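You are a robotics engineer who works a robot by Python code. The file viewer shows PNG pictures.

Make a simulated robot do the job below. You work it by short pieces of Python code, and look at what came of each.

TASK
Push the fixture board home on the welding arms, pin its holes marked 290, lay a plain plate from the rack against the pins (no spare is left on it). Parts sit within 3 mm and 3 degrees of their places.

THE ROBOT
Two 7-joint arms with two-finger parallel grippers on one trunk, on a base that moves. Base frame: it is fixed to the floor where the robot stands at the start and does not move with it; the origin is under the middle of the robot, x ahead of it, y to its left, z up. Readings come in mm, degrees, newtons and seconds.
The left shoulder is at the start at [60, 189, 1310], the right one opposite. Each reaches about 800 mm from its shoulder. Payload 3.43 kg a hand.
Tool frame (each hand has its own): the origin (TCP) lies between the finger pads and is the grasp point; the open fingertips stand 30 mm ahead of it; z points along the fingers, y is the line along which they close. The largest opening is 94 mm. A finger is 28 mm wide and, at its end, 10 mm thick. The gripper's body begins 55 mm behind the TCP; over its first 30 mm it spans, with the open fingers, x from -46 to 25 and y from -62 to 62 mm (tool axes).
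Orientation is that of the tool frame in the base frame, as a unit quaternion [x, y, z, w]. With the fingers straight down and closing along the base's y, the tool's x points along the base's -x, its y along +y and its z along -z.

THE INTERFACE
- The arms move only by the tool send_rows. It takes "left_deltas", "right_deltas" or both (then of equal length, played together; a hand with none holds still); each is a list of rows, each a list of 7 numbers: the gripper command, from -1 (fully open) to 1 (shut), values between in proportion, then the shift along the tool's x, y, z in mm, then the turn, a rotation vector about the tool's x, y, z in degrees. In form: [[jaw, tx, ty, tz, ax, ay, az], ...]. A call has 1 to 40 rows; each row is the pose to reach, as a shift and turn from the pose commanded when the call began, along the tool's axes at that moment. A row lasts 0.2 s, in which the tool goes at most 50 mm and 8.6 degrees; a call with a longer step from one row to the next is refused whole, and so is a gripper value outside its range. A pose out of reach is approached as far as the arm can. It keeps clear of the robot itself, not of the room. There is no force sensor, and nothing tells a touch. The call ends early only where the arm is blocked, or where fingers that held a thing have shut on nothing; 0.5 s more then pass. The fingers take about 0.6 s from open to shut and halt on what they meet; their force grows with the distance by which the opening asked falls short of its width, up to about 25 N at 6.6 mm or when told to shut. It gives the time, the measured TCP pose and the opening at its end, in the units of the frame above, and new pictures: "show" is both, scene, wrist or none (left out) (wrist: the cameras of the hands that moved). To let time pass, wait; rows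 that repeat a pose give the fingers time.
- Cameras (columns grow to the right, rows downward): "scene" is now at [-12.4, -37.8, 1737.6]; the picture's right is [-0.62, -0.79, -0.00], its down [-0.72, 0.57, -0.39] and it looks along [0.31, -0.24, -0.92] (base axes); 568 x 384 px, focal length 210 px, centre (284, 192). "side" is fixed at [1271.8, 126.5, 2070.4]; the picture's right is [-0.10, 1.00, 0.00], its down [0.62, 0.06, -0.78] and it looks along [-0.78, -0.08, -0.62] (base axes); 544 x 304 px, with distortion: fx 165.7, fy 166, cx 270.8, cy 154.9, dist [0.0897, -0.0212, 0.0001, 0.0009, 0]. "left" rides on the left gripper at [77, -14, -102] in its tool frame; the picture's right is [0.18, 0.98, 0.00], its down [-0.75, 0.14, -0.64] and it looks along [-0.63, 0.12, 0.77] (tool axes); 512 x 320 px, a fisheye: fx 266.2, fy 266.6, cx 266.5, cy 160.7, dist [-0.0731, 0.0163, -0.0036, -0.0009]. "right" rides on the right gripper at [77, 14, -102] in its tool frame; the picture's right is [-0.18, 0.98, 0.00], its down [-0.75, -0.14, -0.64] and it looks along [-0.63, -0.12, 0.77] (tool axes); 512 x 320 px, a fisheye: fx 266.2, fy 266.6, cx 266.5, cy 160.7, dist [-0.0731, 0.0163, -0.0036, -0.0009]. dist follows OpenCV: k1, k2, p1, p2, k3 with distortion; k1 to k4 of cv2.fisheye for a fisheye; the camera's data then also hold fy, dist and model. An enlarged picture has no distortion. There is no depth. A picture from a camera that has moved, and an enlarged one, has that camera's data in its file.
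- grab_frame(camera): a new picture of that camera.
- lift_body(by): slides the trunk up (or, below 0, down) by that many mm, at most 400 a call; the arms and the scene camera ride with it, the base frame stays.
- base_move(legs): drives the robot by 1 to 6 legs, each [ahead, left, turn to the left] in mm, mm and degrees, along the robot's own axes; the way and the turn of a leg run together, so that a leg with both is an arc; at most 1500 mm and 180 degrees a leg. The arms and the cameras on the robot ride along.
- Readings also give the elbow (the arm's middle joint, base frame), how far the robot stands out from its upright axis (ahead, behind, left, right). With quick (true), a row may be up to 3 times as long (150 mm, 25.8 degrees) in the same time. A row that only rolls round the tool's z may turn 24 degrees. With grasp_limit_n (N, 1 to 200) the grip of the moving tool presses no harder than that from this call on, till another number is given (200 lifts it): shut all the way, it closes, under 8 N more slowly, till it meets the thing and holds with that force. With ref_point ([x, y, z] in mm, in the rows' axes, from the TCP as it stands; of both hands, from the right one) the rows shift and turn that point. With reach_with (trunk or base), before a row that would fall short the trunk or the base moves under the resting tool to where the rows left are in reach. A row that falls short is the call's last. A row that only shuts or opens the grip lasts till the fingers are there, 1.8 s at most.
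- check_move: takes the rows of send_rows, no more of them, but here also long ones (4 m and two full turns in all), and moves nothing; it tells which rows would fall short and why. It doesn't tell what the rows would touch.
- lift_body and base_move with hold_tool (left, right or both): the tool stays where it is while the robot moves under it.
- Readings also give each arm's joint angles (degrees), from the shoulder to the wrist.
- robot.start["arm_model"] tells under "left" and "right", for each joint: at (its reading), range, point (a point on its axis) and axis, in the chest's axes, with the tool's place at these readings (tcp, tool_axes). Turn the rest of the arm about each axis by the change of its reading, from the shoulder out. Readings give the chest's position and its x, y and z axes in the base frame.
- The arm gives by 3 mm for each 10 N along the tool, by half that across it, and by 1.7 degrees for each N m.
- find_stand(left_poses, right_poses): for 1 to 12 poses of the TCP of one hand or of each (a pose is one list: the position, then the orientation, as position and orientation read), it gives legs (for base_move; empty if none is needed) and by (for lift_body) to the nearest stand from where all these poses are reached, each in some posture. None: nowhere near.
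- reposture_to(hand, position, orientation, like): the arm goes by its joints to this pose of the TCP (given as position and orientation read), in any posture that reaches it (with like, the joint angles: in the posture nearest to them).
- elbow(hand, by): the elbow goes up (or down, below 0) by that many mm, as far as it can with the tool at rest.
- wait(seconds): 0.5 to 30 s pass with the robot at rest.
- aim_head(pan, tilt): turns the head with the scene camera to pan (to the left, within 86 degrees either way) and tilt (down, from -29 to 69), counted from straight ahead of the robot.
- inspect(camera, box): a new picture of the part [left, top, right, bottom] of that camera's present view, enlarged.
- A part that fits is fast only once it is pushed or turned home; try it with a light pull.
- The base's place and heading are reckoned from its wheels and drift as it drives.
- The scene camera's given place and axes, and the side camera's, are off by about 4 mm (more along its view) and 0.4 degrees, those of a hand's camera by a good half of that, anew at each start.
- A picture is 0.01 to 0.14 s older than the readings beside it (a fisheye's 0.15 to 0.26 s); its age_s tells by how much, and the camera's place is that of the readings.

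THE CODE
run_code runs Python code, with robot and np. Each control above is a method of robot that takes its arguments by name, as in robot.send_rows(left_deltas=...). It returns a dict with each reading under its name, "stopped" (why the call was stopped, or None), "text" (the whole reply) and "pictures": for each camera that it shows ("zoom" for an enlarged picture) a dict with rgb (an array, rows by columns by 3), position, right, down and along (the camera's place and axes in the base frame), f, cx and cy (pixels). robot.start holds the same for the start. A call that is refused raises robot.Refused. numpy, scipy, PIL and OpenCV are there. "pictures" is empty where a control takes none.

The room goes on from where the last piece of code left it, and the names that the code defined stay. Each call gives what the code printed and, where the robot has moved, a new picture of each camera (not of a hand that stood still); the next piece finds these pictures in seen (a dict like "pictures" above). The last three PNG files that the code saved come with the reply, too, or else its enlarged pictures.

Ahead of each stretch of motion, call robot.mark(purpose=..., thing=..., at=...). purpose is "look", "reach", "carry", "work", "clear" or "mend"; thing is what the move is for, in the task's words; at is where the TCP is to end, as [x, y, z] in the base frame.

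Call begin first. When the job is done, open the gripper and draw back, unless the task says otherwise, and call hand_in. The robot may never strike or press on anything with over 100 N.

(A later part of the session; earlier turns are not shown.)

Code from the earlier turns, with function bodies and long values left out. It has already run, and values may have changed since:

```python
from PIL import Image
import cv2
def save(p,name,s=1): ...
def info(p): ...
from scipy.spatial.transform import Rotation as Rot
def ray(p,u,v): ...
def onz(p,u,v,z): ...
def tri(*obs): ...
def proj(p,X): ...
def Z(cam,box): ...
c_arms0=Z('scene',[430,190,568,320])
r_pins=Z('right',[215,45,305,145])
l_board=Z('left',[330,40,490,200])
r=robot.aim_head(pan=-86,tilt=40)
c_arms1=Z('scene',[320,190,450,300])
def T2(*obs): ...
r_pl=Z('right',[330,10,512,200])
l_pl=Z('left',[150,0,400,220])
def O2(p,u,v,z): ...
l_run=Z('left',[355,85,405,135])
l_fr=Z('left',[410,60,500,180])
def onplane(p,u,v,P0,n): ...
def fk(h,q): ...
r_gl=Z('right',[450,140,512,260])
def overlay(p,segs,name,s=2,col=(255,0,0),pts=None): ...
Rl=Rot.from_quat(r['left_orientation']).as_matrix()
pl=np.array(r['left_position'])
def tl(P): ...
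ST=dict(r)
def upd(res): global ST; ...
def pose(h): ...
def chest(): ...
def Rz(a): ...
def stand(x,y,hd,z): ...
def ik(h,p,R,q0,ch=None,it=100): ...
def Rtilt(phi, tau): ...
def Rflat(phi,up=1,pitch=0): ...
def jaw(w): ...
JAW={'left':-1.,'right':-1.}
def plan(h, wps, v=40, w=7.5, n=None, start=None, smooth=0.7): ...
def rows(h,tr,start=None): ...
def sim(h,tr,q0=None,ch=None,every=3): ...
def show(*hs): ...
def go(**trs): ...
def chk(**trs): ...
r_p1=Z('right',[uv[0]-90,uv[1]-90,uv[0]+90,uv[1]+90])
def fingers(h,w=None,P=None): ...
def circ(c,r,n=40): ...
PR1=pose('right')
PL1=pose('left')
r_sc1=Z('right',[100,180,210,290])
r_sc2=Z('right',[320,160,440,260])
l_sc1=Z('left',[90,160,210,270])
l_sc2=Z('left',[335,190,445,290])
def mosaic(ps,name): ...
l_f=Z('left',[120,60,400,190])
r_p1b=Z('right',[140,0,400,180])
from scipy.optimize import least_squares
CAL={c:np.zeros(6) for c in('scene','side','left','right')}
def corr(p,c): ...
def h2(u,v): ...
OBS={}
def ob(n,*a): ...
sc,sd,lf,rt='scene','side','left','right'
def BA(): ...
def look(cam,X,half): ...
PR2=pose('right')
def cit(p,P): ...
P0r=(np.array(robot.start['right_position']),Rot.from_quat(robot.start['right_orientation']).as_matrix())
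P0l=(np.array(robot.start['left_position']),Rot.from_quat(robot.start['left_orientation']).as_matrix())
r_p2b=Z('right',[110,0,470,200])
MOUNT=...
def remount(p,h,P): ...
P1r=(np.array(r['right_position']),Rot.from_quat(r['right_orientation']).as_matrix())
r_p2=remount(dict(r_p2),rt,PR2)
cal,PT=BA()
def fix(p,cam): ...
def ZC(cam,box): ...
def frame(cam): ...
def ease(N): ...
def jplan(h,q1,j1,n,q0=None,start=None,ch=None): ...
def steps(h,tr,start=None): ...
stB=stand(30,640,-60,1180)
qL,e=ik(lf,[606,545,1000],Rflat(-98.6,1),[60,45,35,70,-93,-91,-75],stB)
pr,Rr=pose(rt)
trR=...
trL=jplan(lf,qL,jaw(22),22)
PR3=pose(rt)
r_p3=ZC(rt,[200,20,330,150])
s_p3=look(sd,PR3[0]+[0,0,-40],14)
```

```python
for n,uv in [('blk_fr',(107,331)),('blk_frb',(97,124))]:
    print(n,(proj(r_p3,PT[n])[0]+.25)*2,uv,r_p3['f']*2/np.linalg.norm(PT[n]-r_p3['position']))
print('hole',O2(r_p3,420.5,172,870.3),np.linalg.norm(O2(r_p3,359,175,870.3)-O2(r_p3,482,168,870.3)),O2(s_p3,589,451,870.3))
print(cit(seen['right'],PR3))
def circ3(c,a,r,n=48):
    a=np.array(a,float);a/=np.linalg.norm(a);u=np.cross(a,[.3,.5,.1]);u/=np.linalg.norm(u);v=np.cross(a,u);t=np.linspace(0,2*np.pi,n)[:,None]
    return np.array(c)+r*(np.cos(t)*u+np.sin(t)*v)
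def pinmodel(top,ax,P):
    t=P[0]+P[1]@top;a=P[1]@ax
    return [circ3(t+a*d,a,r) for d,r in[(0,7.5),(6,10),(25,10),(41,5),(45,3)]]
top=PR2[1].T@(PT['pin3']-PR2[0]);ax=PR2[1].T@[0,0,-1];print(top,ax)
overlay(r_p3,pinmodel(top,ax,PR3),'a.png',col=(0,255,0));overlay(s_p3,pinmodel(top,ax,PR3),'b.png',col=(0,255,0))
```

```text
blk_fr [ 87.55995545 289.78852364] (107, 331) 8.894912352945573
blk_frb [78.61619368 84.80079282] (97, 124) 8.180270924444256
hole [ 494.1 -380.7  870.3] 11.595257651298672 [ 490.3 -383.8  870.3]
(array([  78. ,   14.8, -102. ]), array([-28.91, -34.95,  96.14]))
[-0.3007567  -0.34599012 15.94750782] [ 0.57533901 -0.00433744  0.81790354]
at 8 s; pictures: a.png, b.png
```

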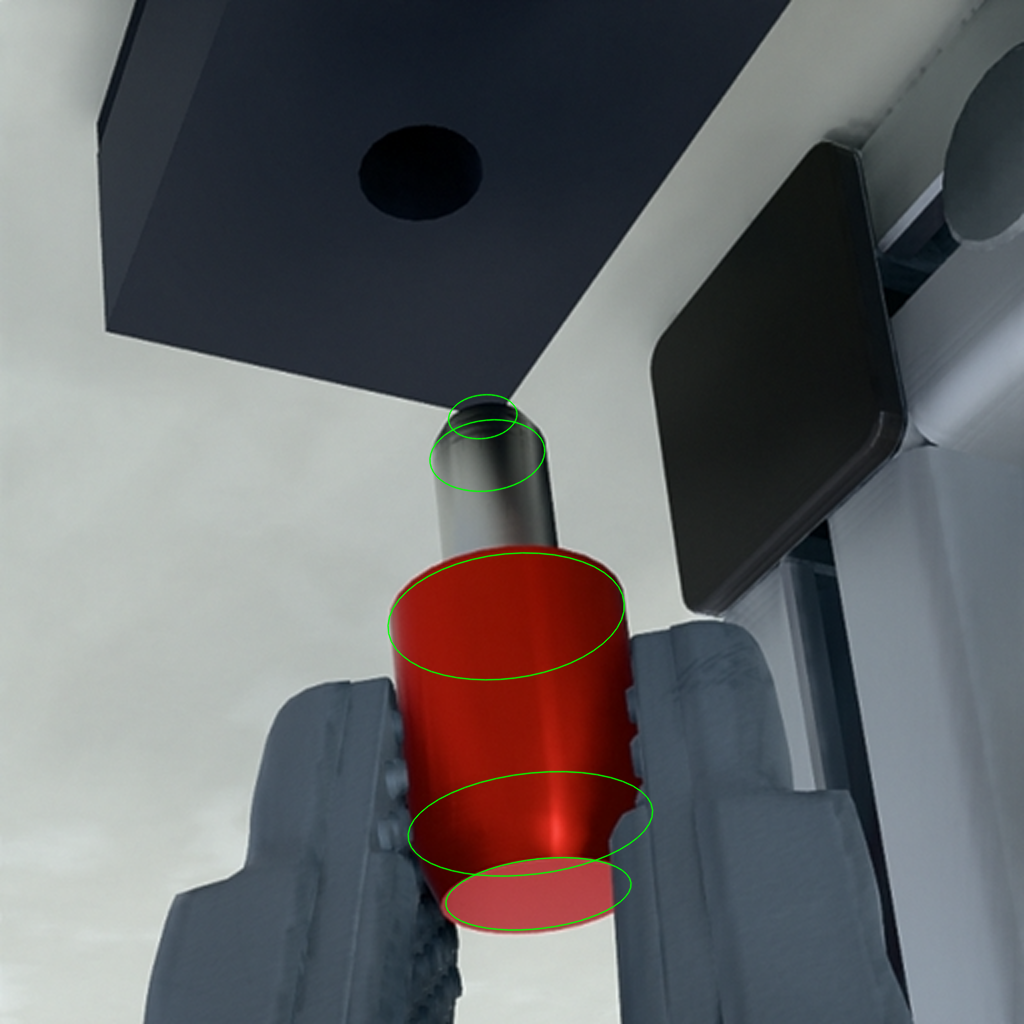

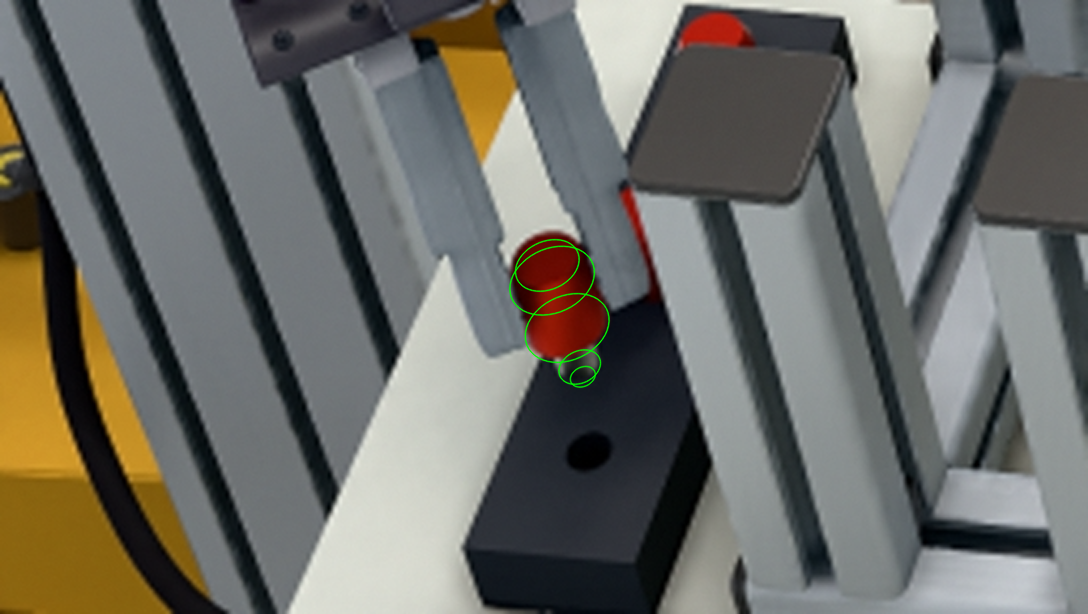

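```python
PINR=(top+[0,.2,0],ax)
def sh(p,d): q=dict(p);q['position']=p['position']+d;return q
def f_(d):
    return np.r_[(proj(sh(r_p3,d),[PT['blk_fr'],PT['blk_frb'],[490.6,-384.1,870.3]])-np.array([h2(107,331),h2(97,124),h2(420.5,172)])).ravel()/4.5,(proj(s_p3,PR3[0]+d+PR3[1]@top)[0]-h2(549,258))/2]
s=least_squares(f_,np.zeros(3));print('true-reading',s.x.round(1),s.fun.round(1))
def jplan(h,q1,j1,n,q0=None,start=None,ch=None,bump=np.zeros(7)):
    cp,cR=ch or chest();q0=np.array(ST[h+'_joint angles'] if q0 is None else q0,float);p0,R0=start or pose(h)
    a,A,_,_=fk(h,q0);dp=p0-(cp+cR@a);dR=Rot.from_matrix(R0@(cR@A).T).as_rotvec();out=[]
    for u in ease(n):
        a,A,_,_=fk(h,q0+(np.array(q1)-q0)*u+np.array(bump)*np.sin(np.pi*u))
        out.append((cp+cR@a+dp*(1-u),Rot.from_rotvec(dR*(1-u)).as_matrix()@cR@A,JAW[h]+(j1-JAW[h])*u))
    return out
pr,Rr=pose(rt)
trR=plan(rt,[(pr+[-20,-12,65],Rr,1.),([390,-405,1150],Rtilt(20,35),1.),([340,-340,1300],Rtilt(-15,35),1.)],n=22,smooth=1.2)
trL=jplan(lf,qL,jaw(22),22,bump=[0,-22,0,24,0,0,0])
print(steps(rt,trR),steps(lf,trL));sim(rt,trR,every=7);sim(lf,trL,every=2);chk(left=trL,right=trR)
```

```text
true-reading [-2.7 -2.2 -1.7] [-0.3 -0.4 -0.3 -0.  -0.8  0.6 -1.4  0.3]
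(22, np.float64(19.3), np.float64(3.6)) (22, np.float64(44.4), np.float64(7.6))
0 [ 478. -387.  967.] [  40.   51.   41.   66.   72.   36. -140.] err 0.0 elb [ 278. -368. 1372.] wr [ 383. -455. 1135.]
7 [ 424. -400. 1090.] [  46.   24.   43.   89.   70.   36. -135.] err 0.0 elb [ 217. -349. 1487.] wr [ 320. -454. 1258.]
14 [ 373. -381. 1203.] [  47.   -3.   37.  114.   71.   29. -117.] err 0.0 elb [ 136. -269. 1581.] wr [ 256. -396. 1371.]
21 [ 340. -340. 1300.] [ 36. -13.   6. 139.  41.  18. -57.] err 0.0 elb [  47. -179. 1626.] wr [ 226. -310. 1468.]
0 [ 428.   10. 1194.] [-27.  26.   7. 103.  -3.  42.  27.] err 0.0 elb [ 226.  106. 1568.] wr [ 417.    9. 1399.]
2 [ 475.   82. 1197.] [-17.  22.   9. 108. -13.  28.  17.] err 0.0 elb [ 226.  137. 1575.] wr [ 422.   76. 1395.]
4 [ 507.  147. 1204.] [ -8.  20.  11. 111. -24.  14.   8.] err 0.0 elb [ 224.  166. 1578.] wr [ 418.  139. 1388.]
6 [ 527.  203. 1211.] [  2.  17.  16. 111. -37.   1.   2.] err 0.0 elb [ 222.  193. 1577.] wr [ 409.  198. 1379.]
8 [ 540.  250. 1216.] [ 11.  13.  24. 108. -46. -12.  -8.] err 0.0 elb [ 220.  219. 1568.] wr [ 399.  254. 1365.]
10 [ 545.  291. 1217.] [ 21.  15.  27. 105. -56. -26. -19.] err 0.0 elb [ 225.  249. 1557.] wr [ 387.  310. 1346.]
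12 [ 542.  328. 1211.] [ 30.  19.  29. 101. -65. -40. -29.] err 0.0 elb [ 231.  286. 1538.] wr [ 373.  368. 1321.]
14 [ 527.  365. 1199.] [ 39.  26.  31.  96. -75. -54. -39.] err 0.0 elb [ 233.  329. 1510.] wr [ 353.  428. 1287.]
16 [ 496.  400. 1180.] [ 49.  34.  32.  88. -85. -68. -49.] err 0.0 elb [ 225.  376. 1473.] wr [ 322.  487. 1244.]
18 [ 447.  429. 1156.] [ 58.  44.  33.  80. -95. -81. -59.] err 0.0 elb [ 205.  420. 1427.] wr [ 277.  538. 1192.]
20 [ 388.  447. 1134.] [  67.   53.   33.   73. -104.  -93.  -68.] err 0.0 elb [ 175.  453. 1381.] wr [ 226.  572. 1141.]
21 [ 373.  450. 1129.] [  69.   55.   33.   71. -106.  -96.  -70.] err 0.0 elb [ 167.  459. 1371.] wr [ 213.  578. 1130.]
every row is in reach
at 8 s; pictures: scene, side
```

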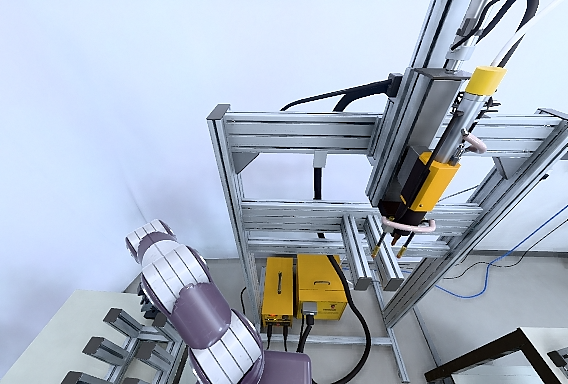

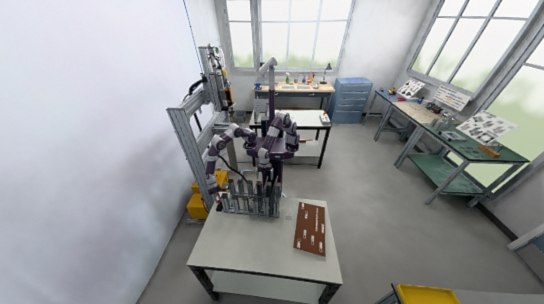

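```python
robot.mark(purpose='reach',thing='fixture board',at=[594,462,869])
res=go(left=trL,right=trR);print(ST['stands out'])
```

```text
stopped: None t 13.6 base [2.9, 1.8, 0.2] chest [1.0, 0.5, 1311.8]
left [ 372.3  451.6 1128.2] z [ 0.783 -0.622 -0.002] y [-0.    -0.003  1.   ] w 23.5 q [68.8, 54.7, 34.5, 69.8, -106.2, -96.0, -70.1] elb [166.2, 455.2, 1372.3]
right [ 337.4 -339.8 1300.6] z [ 0.562 -0.15  -0.813] y [ 0.257  0.967 -0.001] w 18.4 q [36.8, -13.6, 7.7, 138.9, 43.6, 18.3, -60.2] elb [48.9, -179.4, 1626.2]
 err left [-0.9  1.7 -1. ] [ 0.11 -0.09  0.14]
 err right [-2.6  0.2  0.6] [-0.21 -0.56  0.13]
[405.0, 230.0, 638.0, 383.0]
at 14 s; pictures: scene, right, left, side
```

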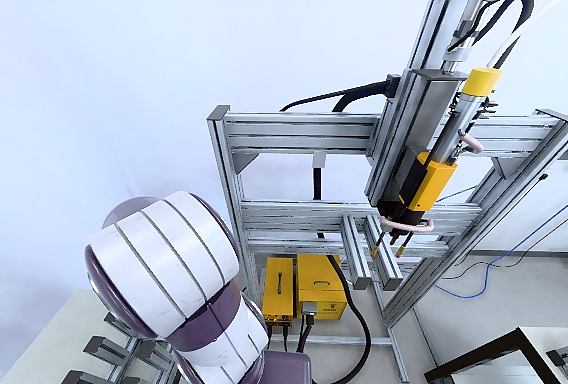

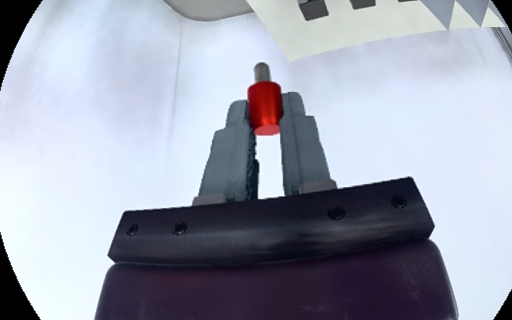

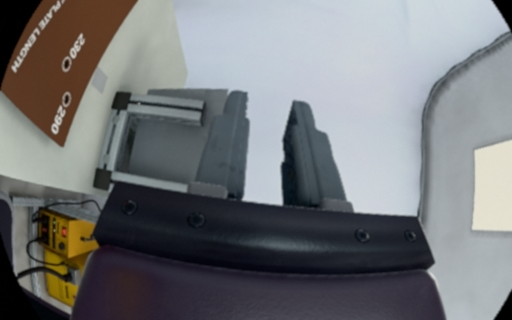

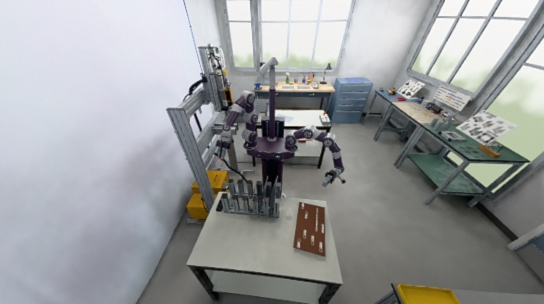

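```python
def leg(x,y,hd,fr=None):
    x0,y0,h0=fr or ST['robot x, y, heading'];d=Rz(-h0)[:2,:2]@[x-x0,y-y0];t=np.radians(hd-h0)
    V=np.eye(2) if abs(t)<1e-4 else np.array([[np.sin(t),-(1-np.cos(t))],[1-np.cos(t),np.sin(t)]])/t
    a=np.linalg.solve(V,d);return [float(a[0]),float(a[1]),float(hd-h0)]
lg=leg(30,640,-60);print(lg)
upd(robot.aim_head(pan=10,tilt=45))
upd(robot.base_move(legs=[lg]));show()
if ST['stopped'] is None: upd(robot.lift_body(by=-130));show()
```

```text
[-308.64428697314924, 593.6968607122707, -60.2]
stopped: None t 19.9 base [28.1, 644.8, -61.1] chest [29.9, 645.3, 1310.4]
left [ 605.4  535.6 1129.7] z [-0.168 -0.986 -0.002] y [-0.002 -0.001  1.   ] w 23.5 q [68.7, 54.6, 34.5, 69.9, -106.1, -96.0, -70.1] elb [507.7, 722.9, 1373.1]
right [-106.8  184.8 1300.4] z [ 0.133 -0.565 -0.814] y [ 0.972  0.236 -0.005] w 18.4 q [36.8, -13.5, 7.8, 138.8, 43.6, 18.2, -60.2] elb [-106.6, 518.7, 1625.9]
stopped: None t 21.9 base [28.1, 644.8, -61.1] chest [28.8, 644.6, 1182.2]
left [ 603.5  535.8 1000. ] z [-0.168 -0.986 -0.002] y [-0.002 -0.001  1.   ] w 23.5 q [68.7, 54.8, 34.3, 69.9, -106.2, -96.1, -70.1] elb [508.1, 721.4, 1241.0]
right [-107.1  183.8 1170.2] z [ 0.136 -0.564 -0.815] y [ 0.971  0.238 -0.002] w 18.4 q [36.8, -13.9, 8.4, 138.6, 43.8, 18.2, -60.4] elb [-107.1, 520.3, 1498.1]
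at 22 s; pictures: scene, right, left, side
```

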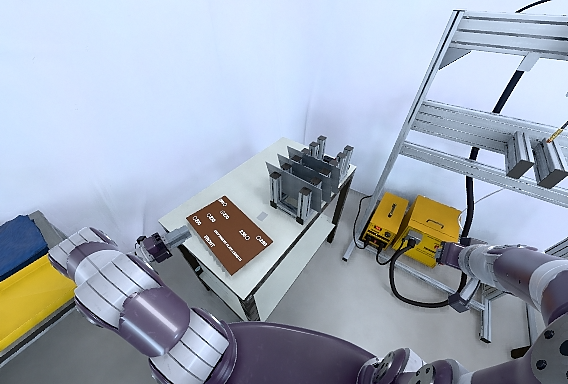

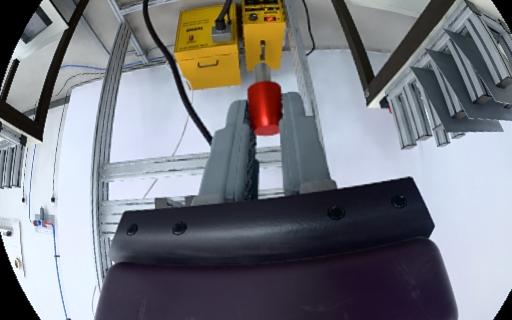

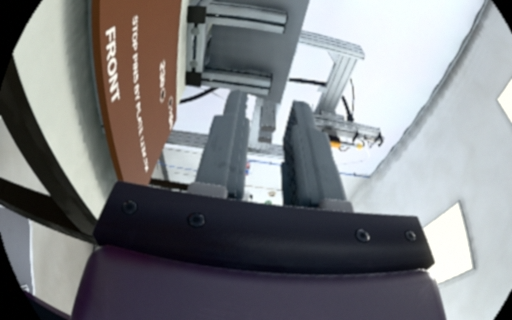

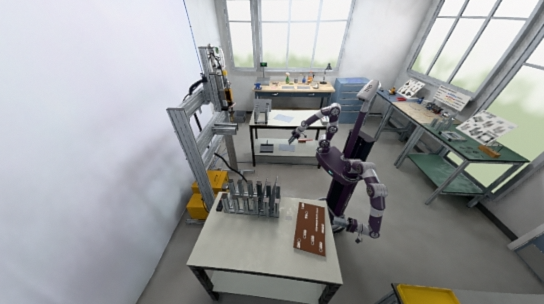

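```python
cb2=ZC(sc,[150,185,290,300]);s_arms2=look(sd,[-320,-520,1240],26);c_arms2=ZC(sc,[480,105,568,195])
overlay(cb2,fingers(lf),'a.png',pts=[PT[n] for n in('290a','230a','230b','290b','230c','290c','bc_nf','bc_nb','tab_nl')]);save(s_arms2,'b.png',2);save(c_arms2,'c.png',2)
```

```text
at 22 s; pictures: a.png, b.png, c.png
```

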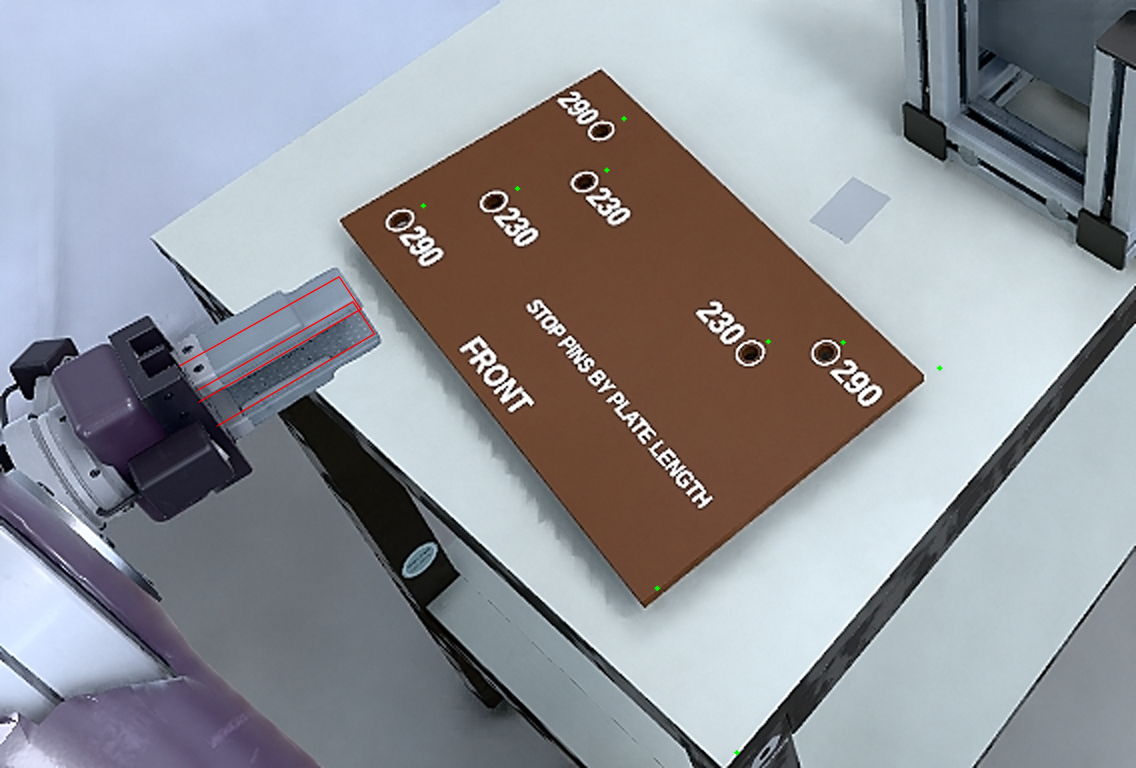

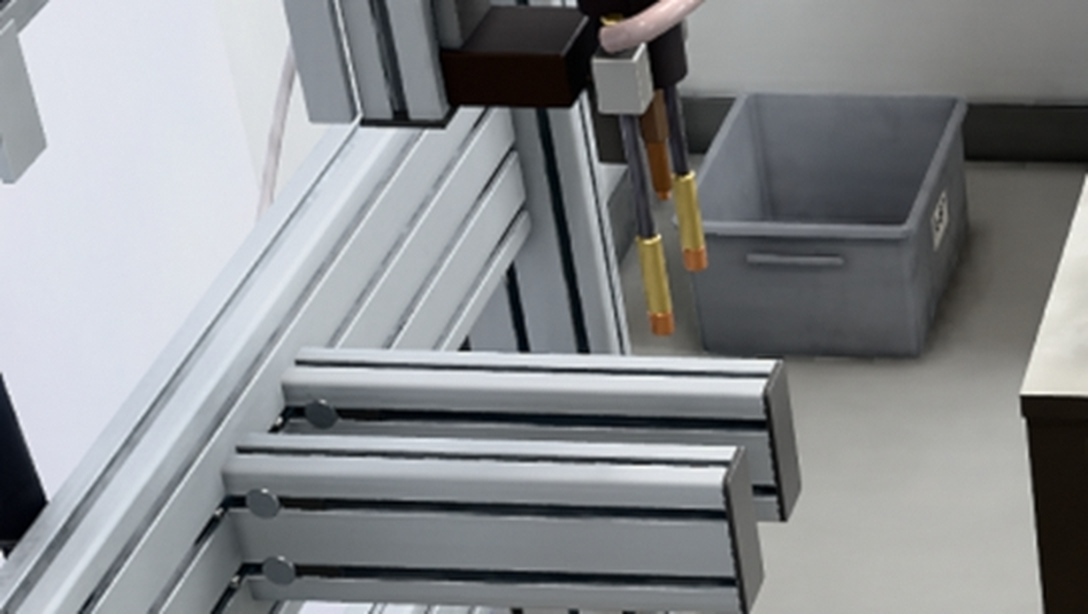

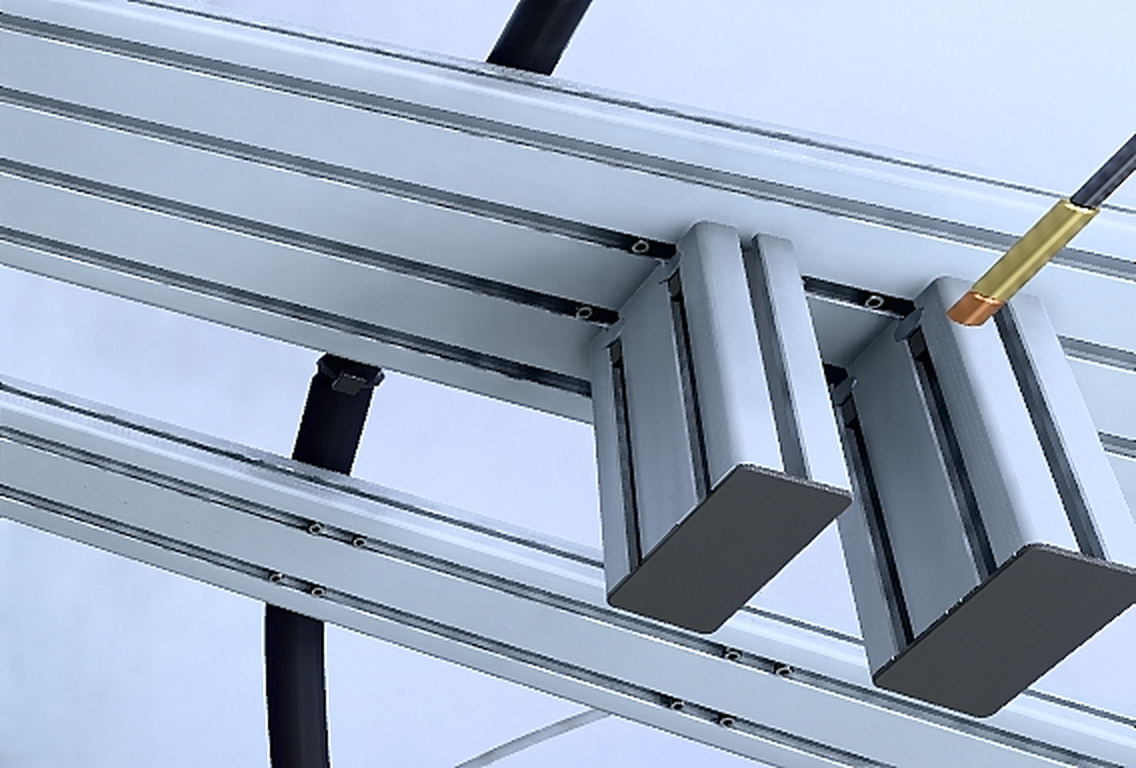

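```python
ca0,ca1=corr(c_arms0,sc),corr(c_arms1,sc)
PT['tip1']=T2((ca1,483,466),(ca0,738,432),(s_arms2,663,331))[0];PT['tip2']=T2((ca1,658,470),(ca0,928,590),(s_arms2,696,267))[0];PT['tip0']=T2((ca1,617,385),(ca0,1006,505),(s_arms2,665,198))[0]
print(PT['tip1'],PT['tip2'],PT['tip0'])
print('A top +x',T2((ca1,385,609),(s_arms2,725,474),(ca0,494,435)),'A top -x',T2((ca1,477,611),(s_arms2,744,445),(ca0,577,510)))
print('B top +x',T2((ca1,607,615),(s_arms2,765,384),(ca0,705,620)),'B top -x',T2((ca1,702,618),(s_arms2,782,359),(ca0,795,703)))
print('A slot back',T2((ca1,309,171),(s_arms2,236,447),(ca0,822,97)),'B slot back',T2((ca1,478,175),(s_arms2,295,361),(ca0,1024,245)))
print('A slot front',T2((ca1,428,608),(s_arms2,730,460),(ca0,540,470)),'B slot front',T2((ca1,652,614),(s_arms2,770,372),(ca0,752,657)))
DR=np.zeros(3)
def W2O(X,d=None):
    d=DR if d is None else d
    return np.array(X,float)@Rz(d[2]).T+[d[0],d[1],0]
def fitdrift(obs):
    def f(d): return np.concatenate([(proj(p,W2O(PT[n] if isinstance(n,str) else n,d))[0]-h2(u,v))/p['f']*np.linalg.norm((PT[n] if isinstance(n,str) else n)-p['position']) for n,p,u,v in obs])
    s=least_squares(f,DR);print('drift',s.x.round(2),'res mm',s.fun.round(1));return s.x
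DR=fitdrift([('290a',cb2,825,353),('230a',cb2,750,352),('230b',cb2,584,182),('290b',cb2,601,130),('230c',cb2,494,202),('290c',cb2,400,221),('A_bot',c_arms2,604,602),('tip1',c_arms2,966,317)])
Cb=np.array([O2(cb2,u,v,874) for u,v in[(923,376),(601,69),(340,219),(644,603)]]);print(Cb,[round(float(np.linalg.norm(Cb[i]-Cb[i-1])),1) for i in range(4)])
ex=(Cb[1]-Cb[0]+Cb[2]-Cb[3]);ex/=np.linalg.norm(ex);ey=np.cross([0,0,1],ex);cen=Cb.mean(0);ang=np.degrees(np.arctan2(ex[1],ex[0]));print(cen,ang,(Cb[2]+Cb[3])/2)
for u,v in[(825,353),(601,130),(400,221),(750,352),(584,182),(494,202)]:
    h=O2(cb2,u,v,874)-cen;print((h@ex).round(1),(h@ey).round(1))
print('table edge',O2(cb2,150,238,843.5),O2(cb2,500,561,843.5),O2(cb2,715,760,843.5))
```

```text
[-284.  -446.9 1246.6] [-355.6 -450.3 1246.5] [-320.5 -449.1 1301.8]
A top +x (array([-253.2, -415.1, 1184.5]), [0.4, 1.3, 1.6]) A top -x (array([-294. , -418.8, 1179.4]), [1.3, 0.6, 0.7])
B top +x (array([-346.1, -419. , 1185.8]), [0.1, 1.3, 1.3]) B top -x (array([-388.9, -423.5, 1178.8]), [1.0, 0.4, 0.7])
A slot back (array([-263. , -676.2, 1180.2]), [1.0, 0.8, 1.7]) B slot back (array([-357.1, -680.4, 1180.1]), [1.0, 0.7, 1.6])
A slot front (array([-273.6, -419. , 1181.4]), [0.6, 0.7, 0.9]) B slot front (array([-367.1, -423. , 1182.1]), [0.0, 0.6, 0.5])
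drift [9.64 3.5  1.18] res mm [ 0.2 -0.6 -0.1  0.4  0.2 -0.1  0.  -0.3 -0.  -0.  -0.9  0.   3.3 -1.3 -2.6  1.8]
[[383.7 288.9 874. ]
 [750.6 240.8 874. ]
 [777.3 448.  874. ]
 [409.2 494.9 874. ]] [207.6, 370.0, 208.9, 371.1]
[580.2  368.15 874.  ] -7.364746244982645 [593.25 471.45 874.  ]
-129.2 -69.9
131.8 -70.4
155.1 75.4
-95.7 -35.8
97.9 -35.0
125.6 20.1
table edge [895.5 534.8 843.5] [508.5 526.  843.5] [329.1 522.2 843.5]
at 22 s; pictures: none, as the robot has not moved
```

```python
Rb=Rflat(-97.4,1);fe=np.array([593.6,471.4,869.5]);dz=Rb[:,2]
pre=fe-dz*48+[0,0,8]
res=go(left=plan(lf,[(pre,Rb,jaw(22))],n=5))
PLa=pose(lf);l_b1=ZC(lf,[150,0,380,200]);l_b1z=ZC(lf,[210,40,330,160])
save(l_b1,'a.png',2);overlay(l_b1z,fingers(lf),'b.png');c_b1=look(sc,fe,35);overlay(c_b1,fingers(lf),'c.png',pts=[fe+[0,0,4.5]])
```

```text
stopped: None t 23.4 base [28.1, 644.8, -61.1] chest [29.0, 644.5, 1182.2]
left [601.1 518.5 875.8] z [-0.134 -0.991  0.007] y [0.002 0.007 1.   ] w 23.5 q [66.8, 79.5, 30.9, 52.2, -102.6, -94.2, -73.1] elb [515.3, 709.9, 1122.7]
 err left [ 1.3 -0.5 -1.7] [-0.4   0.11 -0.3 ]
at 23 s; pictures: scene, left, side, a.png, b.png, c.png
```

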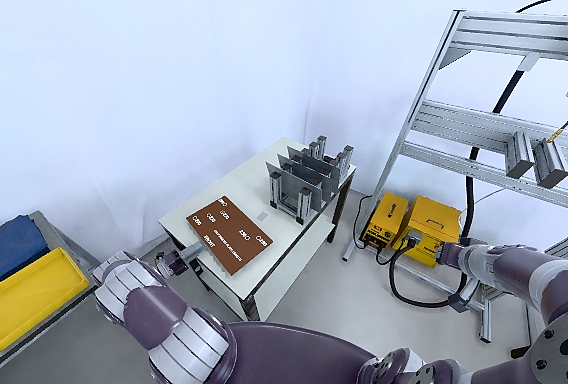

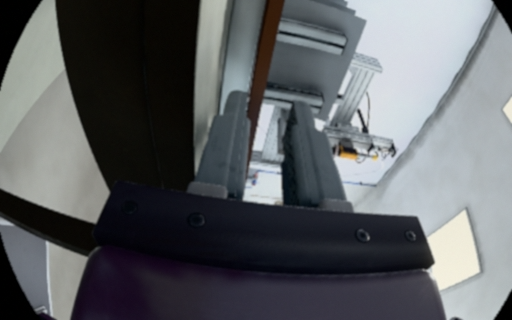

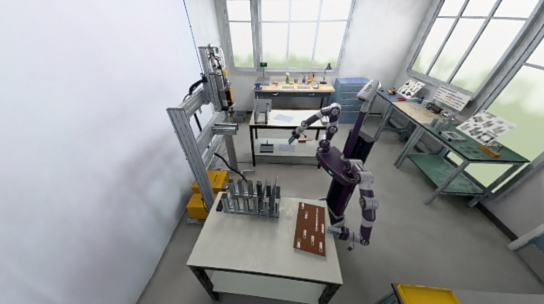

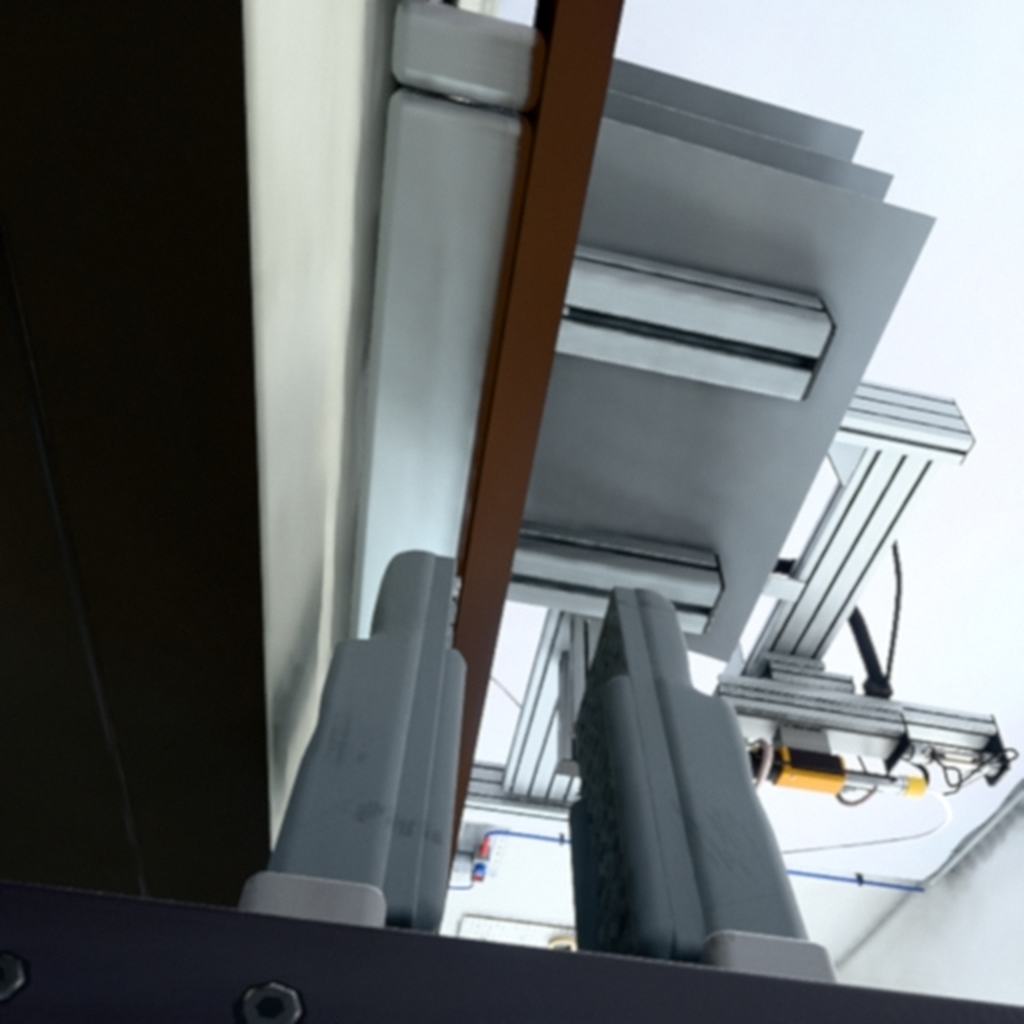

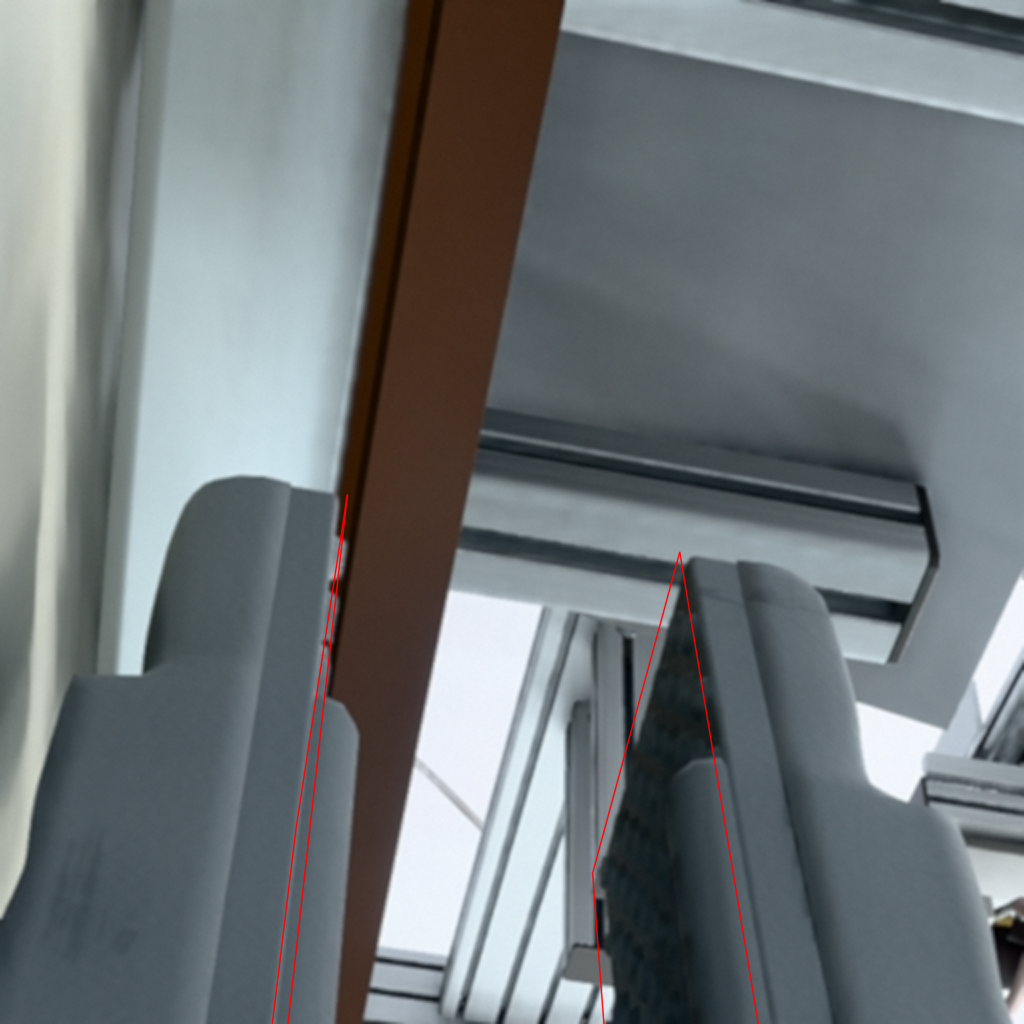

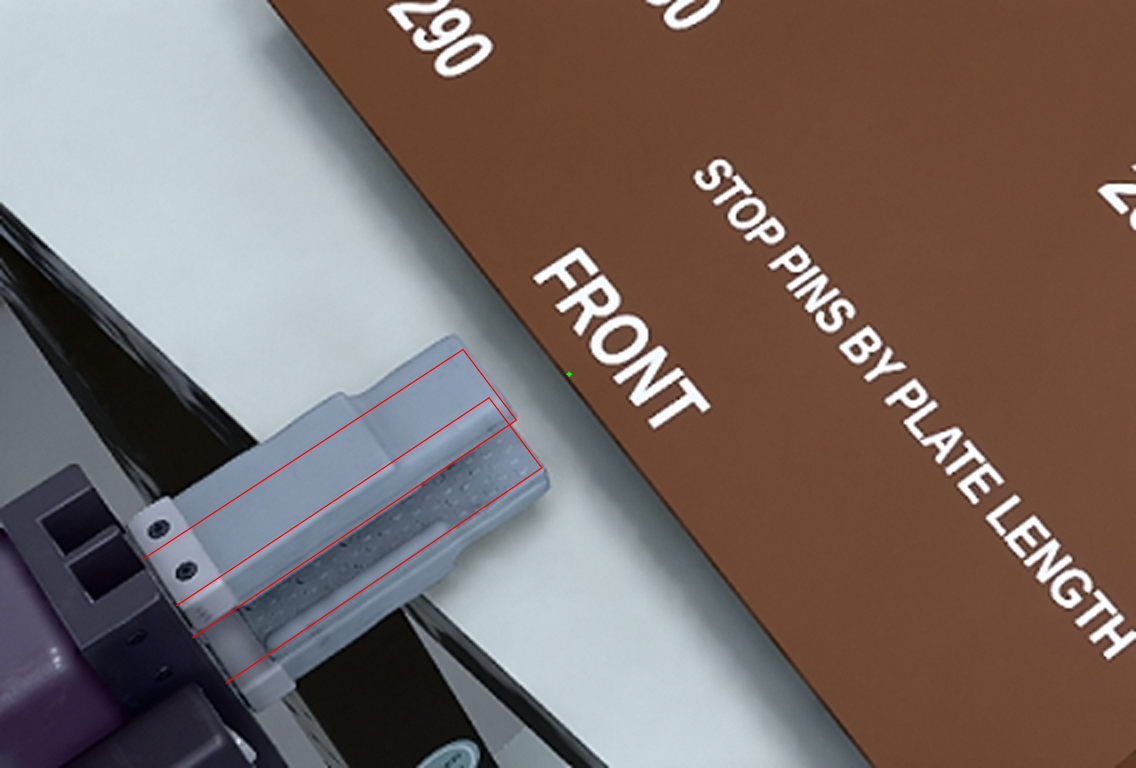

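```python
def tp(p,u,v,axis,val):
    P=p['P'];X=onplane(p,*h2(u,v),P[0]+P[1][:,axis]*val,P[1][:,axis]);return (P[1].T@(X-P[0])).round(1)
ze=(PLa[1].T@(fe-PLa[0]));print(ze)
for n,uv in[('bot',(435,0)),('bot',(363,500)),('top',(565,0)),('top',(468,480))]: print(n,tp(l_b1z,*uv,2,ze[2]))
for zz in(48,55,60,65): print('runner',zz,[tp(l_b1,*uv,2,zz) for uv in[(390,82),(538,113),(396,0),(547,28)]])
for y in(-33,-32,-31): print('table edge',y,[tp(l_b1,*uv,1,y) for uv in[(243,0),(259,440),(272,850)]])
print('far runner bottom',[tp(l_b1,*uv,1,-32) for uv in[(386,100),(372,350),(356,630)]])
```

```text
[-1.11256378 -6.64180199 47.63400748]
bot [ 41.7 -10.6  47.6]
bot [  5.4 -10.1  47.6]
top [43.3 -2.1 47.6]
top [ 8.6 -2.4 47.6]
runner 48 [array([ 68.6, -29.6,  48. ]), array([ 69. , -10.3,  48. ]), array([ 76.7, -29.6,  48. ]), array([ 77.5, -10.8,  48. ])]
runner 55 [array([ 68.3, -30.4,  55. ]), array([ 68.7, -10.1,  55. ]), array([ 76.7, -30.4,  55. ]), array([ 77.6, -10.7,  55. ])]
runner 60 [array([ 68.1, -30.9,  60. ]), array([ 68.5, -10. ,  60. ]), array([ 76.8, -30.9,  60. ]), array([ 77.7, -10.6,  60. ])]
runner 65 [array([ 67.8, -31.4,  65. ]), array([68.3, -9.9, 65. ]), array([ 76.8, -31.4,  65. ]), array([ 77.7, -10.5,  65. ])]
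table edge -33 [array([ 74.3, -33. , -17.8]), array([ 42.6, -33. , -12.7]), array([-20.1, -33. ,  -3.9])]
table edge -32 [array([ 74.4, -32. , -22.2]), array([ 44.4, -32. , -17.4]), array([-15. , -32. ,  -8.9])]
table edge -31 [array([ 74.4, -31. , -26.6]), array([ 46.1, -31. , -22. ]), array([ -9.9, -31. , -14. ])]
far runner bottom [array([ 65.6, -32. ,  67. ]), array([ 29.6, -32. ,  73.6]), array([-33.7, -32. ,  84.5])]
at 23 s; pictures: none, as the robot has not moved
```

```python
l_b2=ZC(lf,[215,0,305,70]);l_b3=ZC(lf,[205,40,295,130]);l_b4=ZC(lf,[120,0,400,20])
def bright(p,name,g=.7,s=2):
    im=(255*(p['rgb']/255.)**g).astype(np.uint8);Image.fromarray(cv2.resize(im,None,fx=s,fy=s,interpolation=cv2.INTER_CUBIC)).save(name)
bright(l_b2,'a.png');bright(l_b3,'b.png',1);bright(l_b4,'c.png')
```

```text
at 23 s; pictures: a.png, b.png, c.png
```

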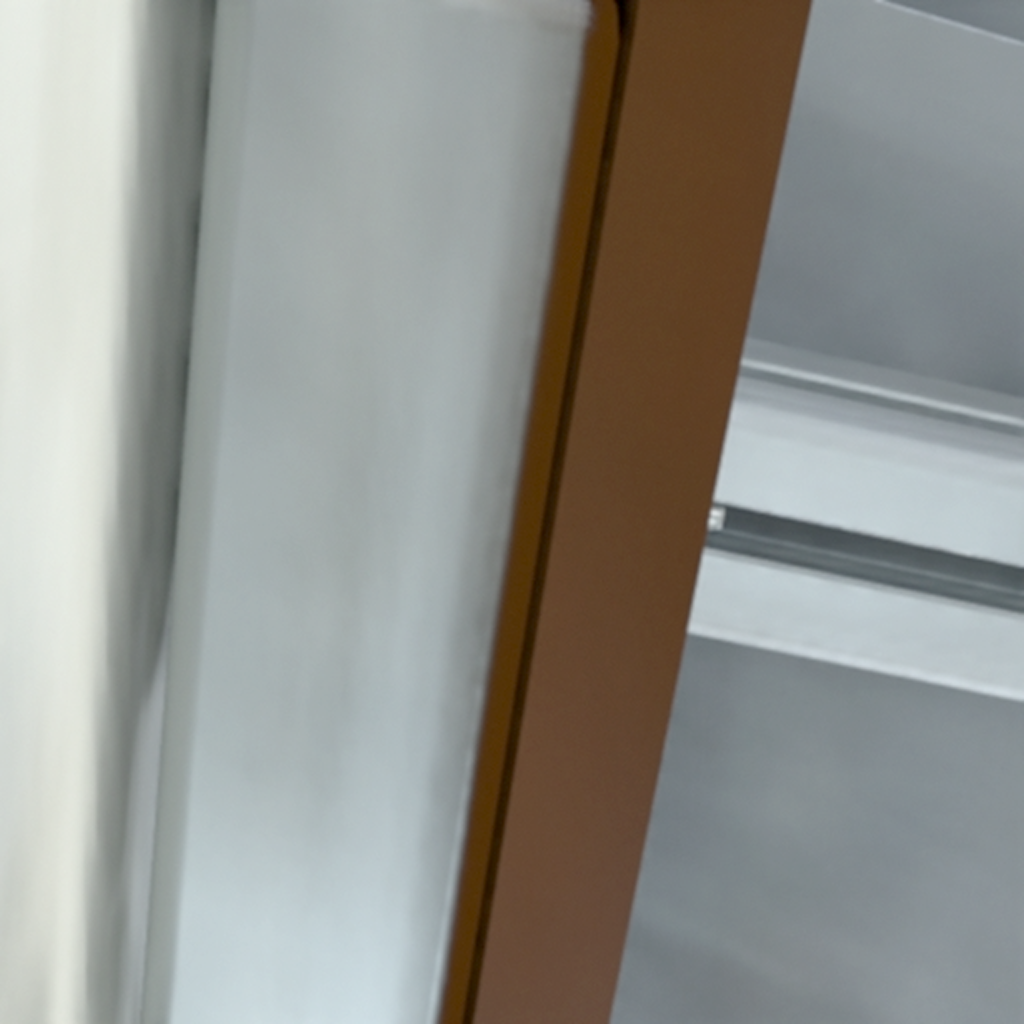

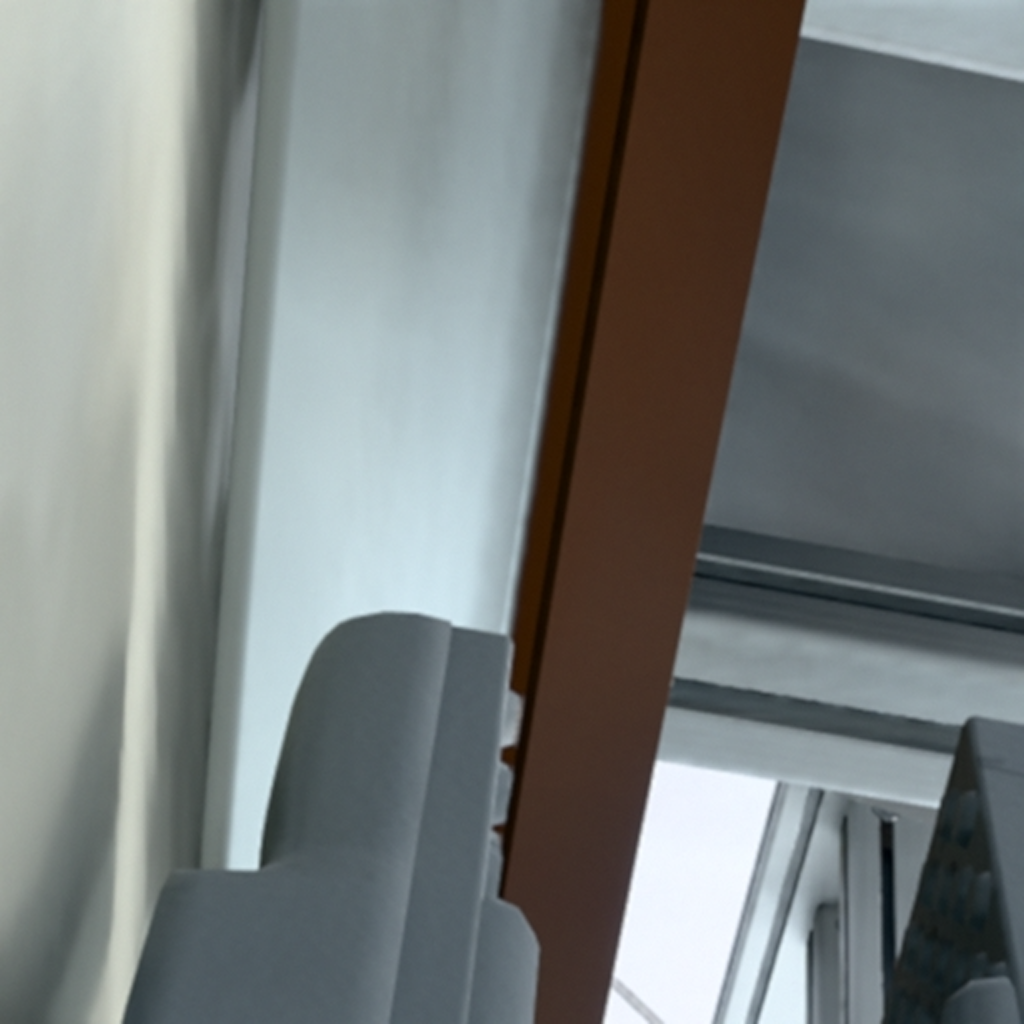

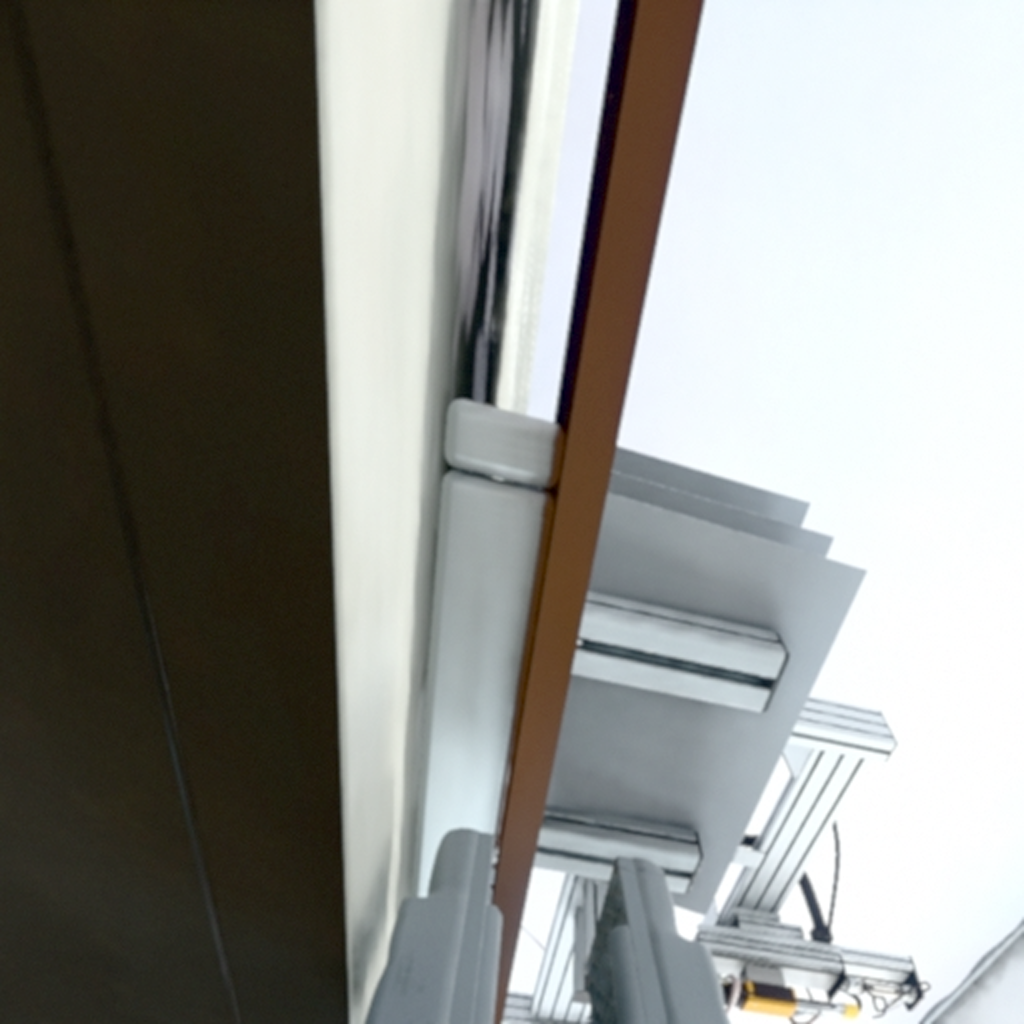

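```python
def rel(h,rws,**kw):
    res=upd(robot.send_rows(**{h+'_deltas':[[float(x) for x in r_] for r_ in rws]},**kw));JAW[h]=rws[-1][0];show(h);return res
j=jaw(22)
res=rel(lf,[[j,-.5,-2,10,0,0,0],[j,-1,-2.2,26,0,0,0],[j,-1,-2.2,36,0,0,0],[j,-1,-2.4,39,0,0,0],[j,-1,-3.5,39,0,0,0],[1,-1,-5.8,39,0,0,0]])
l_b5=ZC(lf,[150,0,380,200]);save(l_b5,'a.png',2);c_b2=look(sc,fe,35);overlay(c_b2,fingers(lf),'b.png',pts=[fe+[0,0,4.5]])
```

```text
stopped: None t 25.7 base [28.1, 644.8, -61.1] chest [30.2, 642.9, 1182.1]
left [594.4 477.2 870.9] z [-0.133 -0.991 -0.007] y [-0.    -0.007  1.   ] w 8.1 q [61.2, 78.2, 32.5, 53.8, -97.4, -91.6, -74.7] elb [515.1, 685.1, 1128.9]
at 26 s; pictures: scene, left, side, a.png, b.png
```

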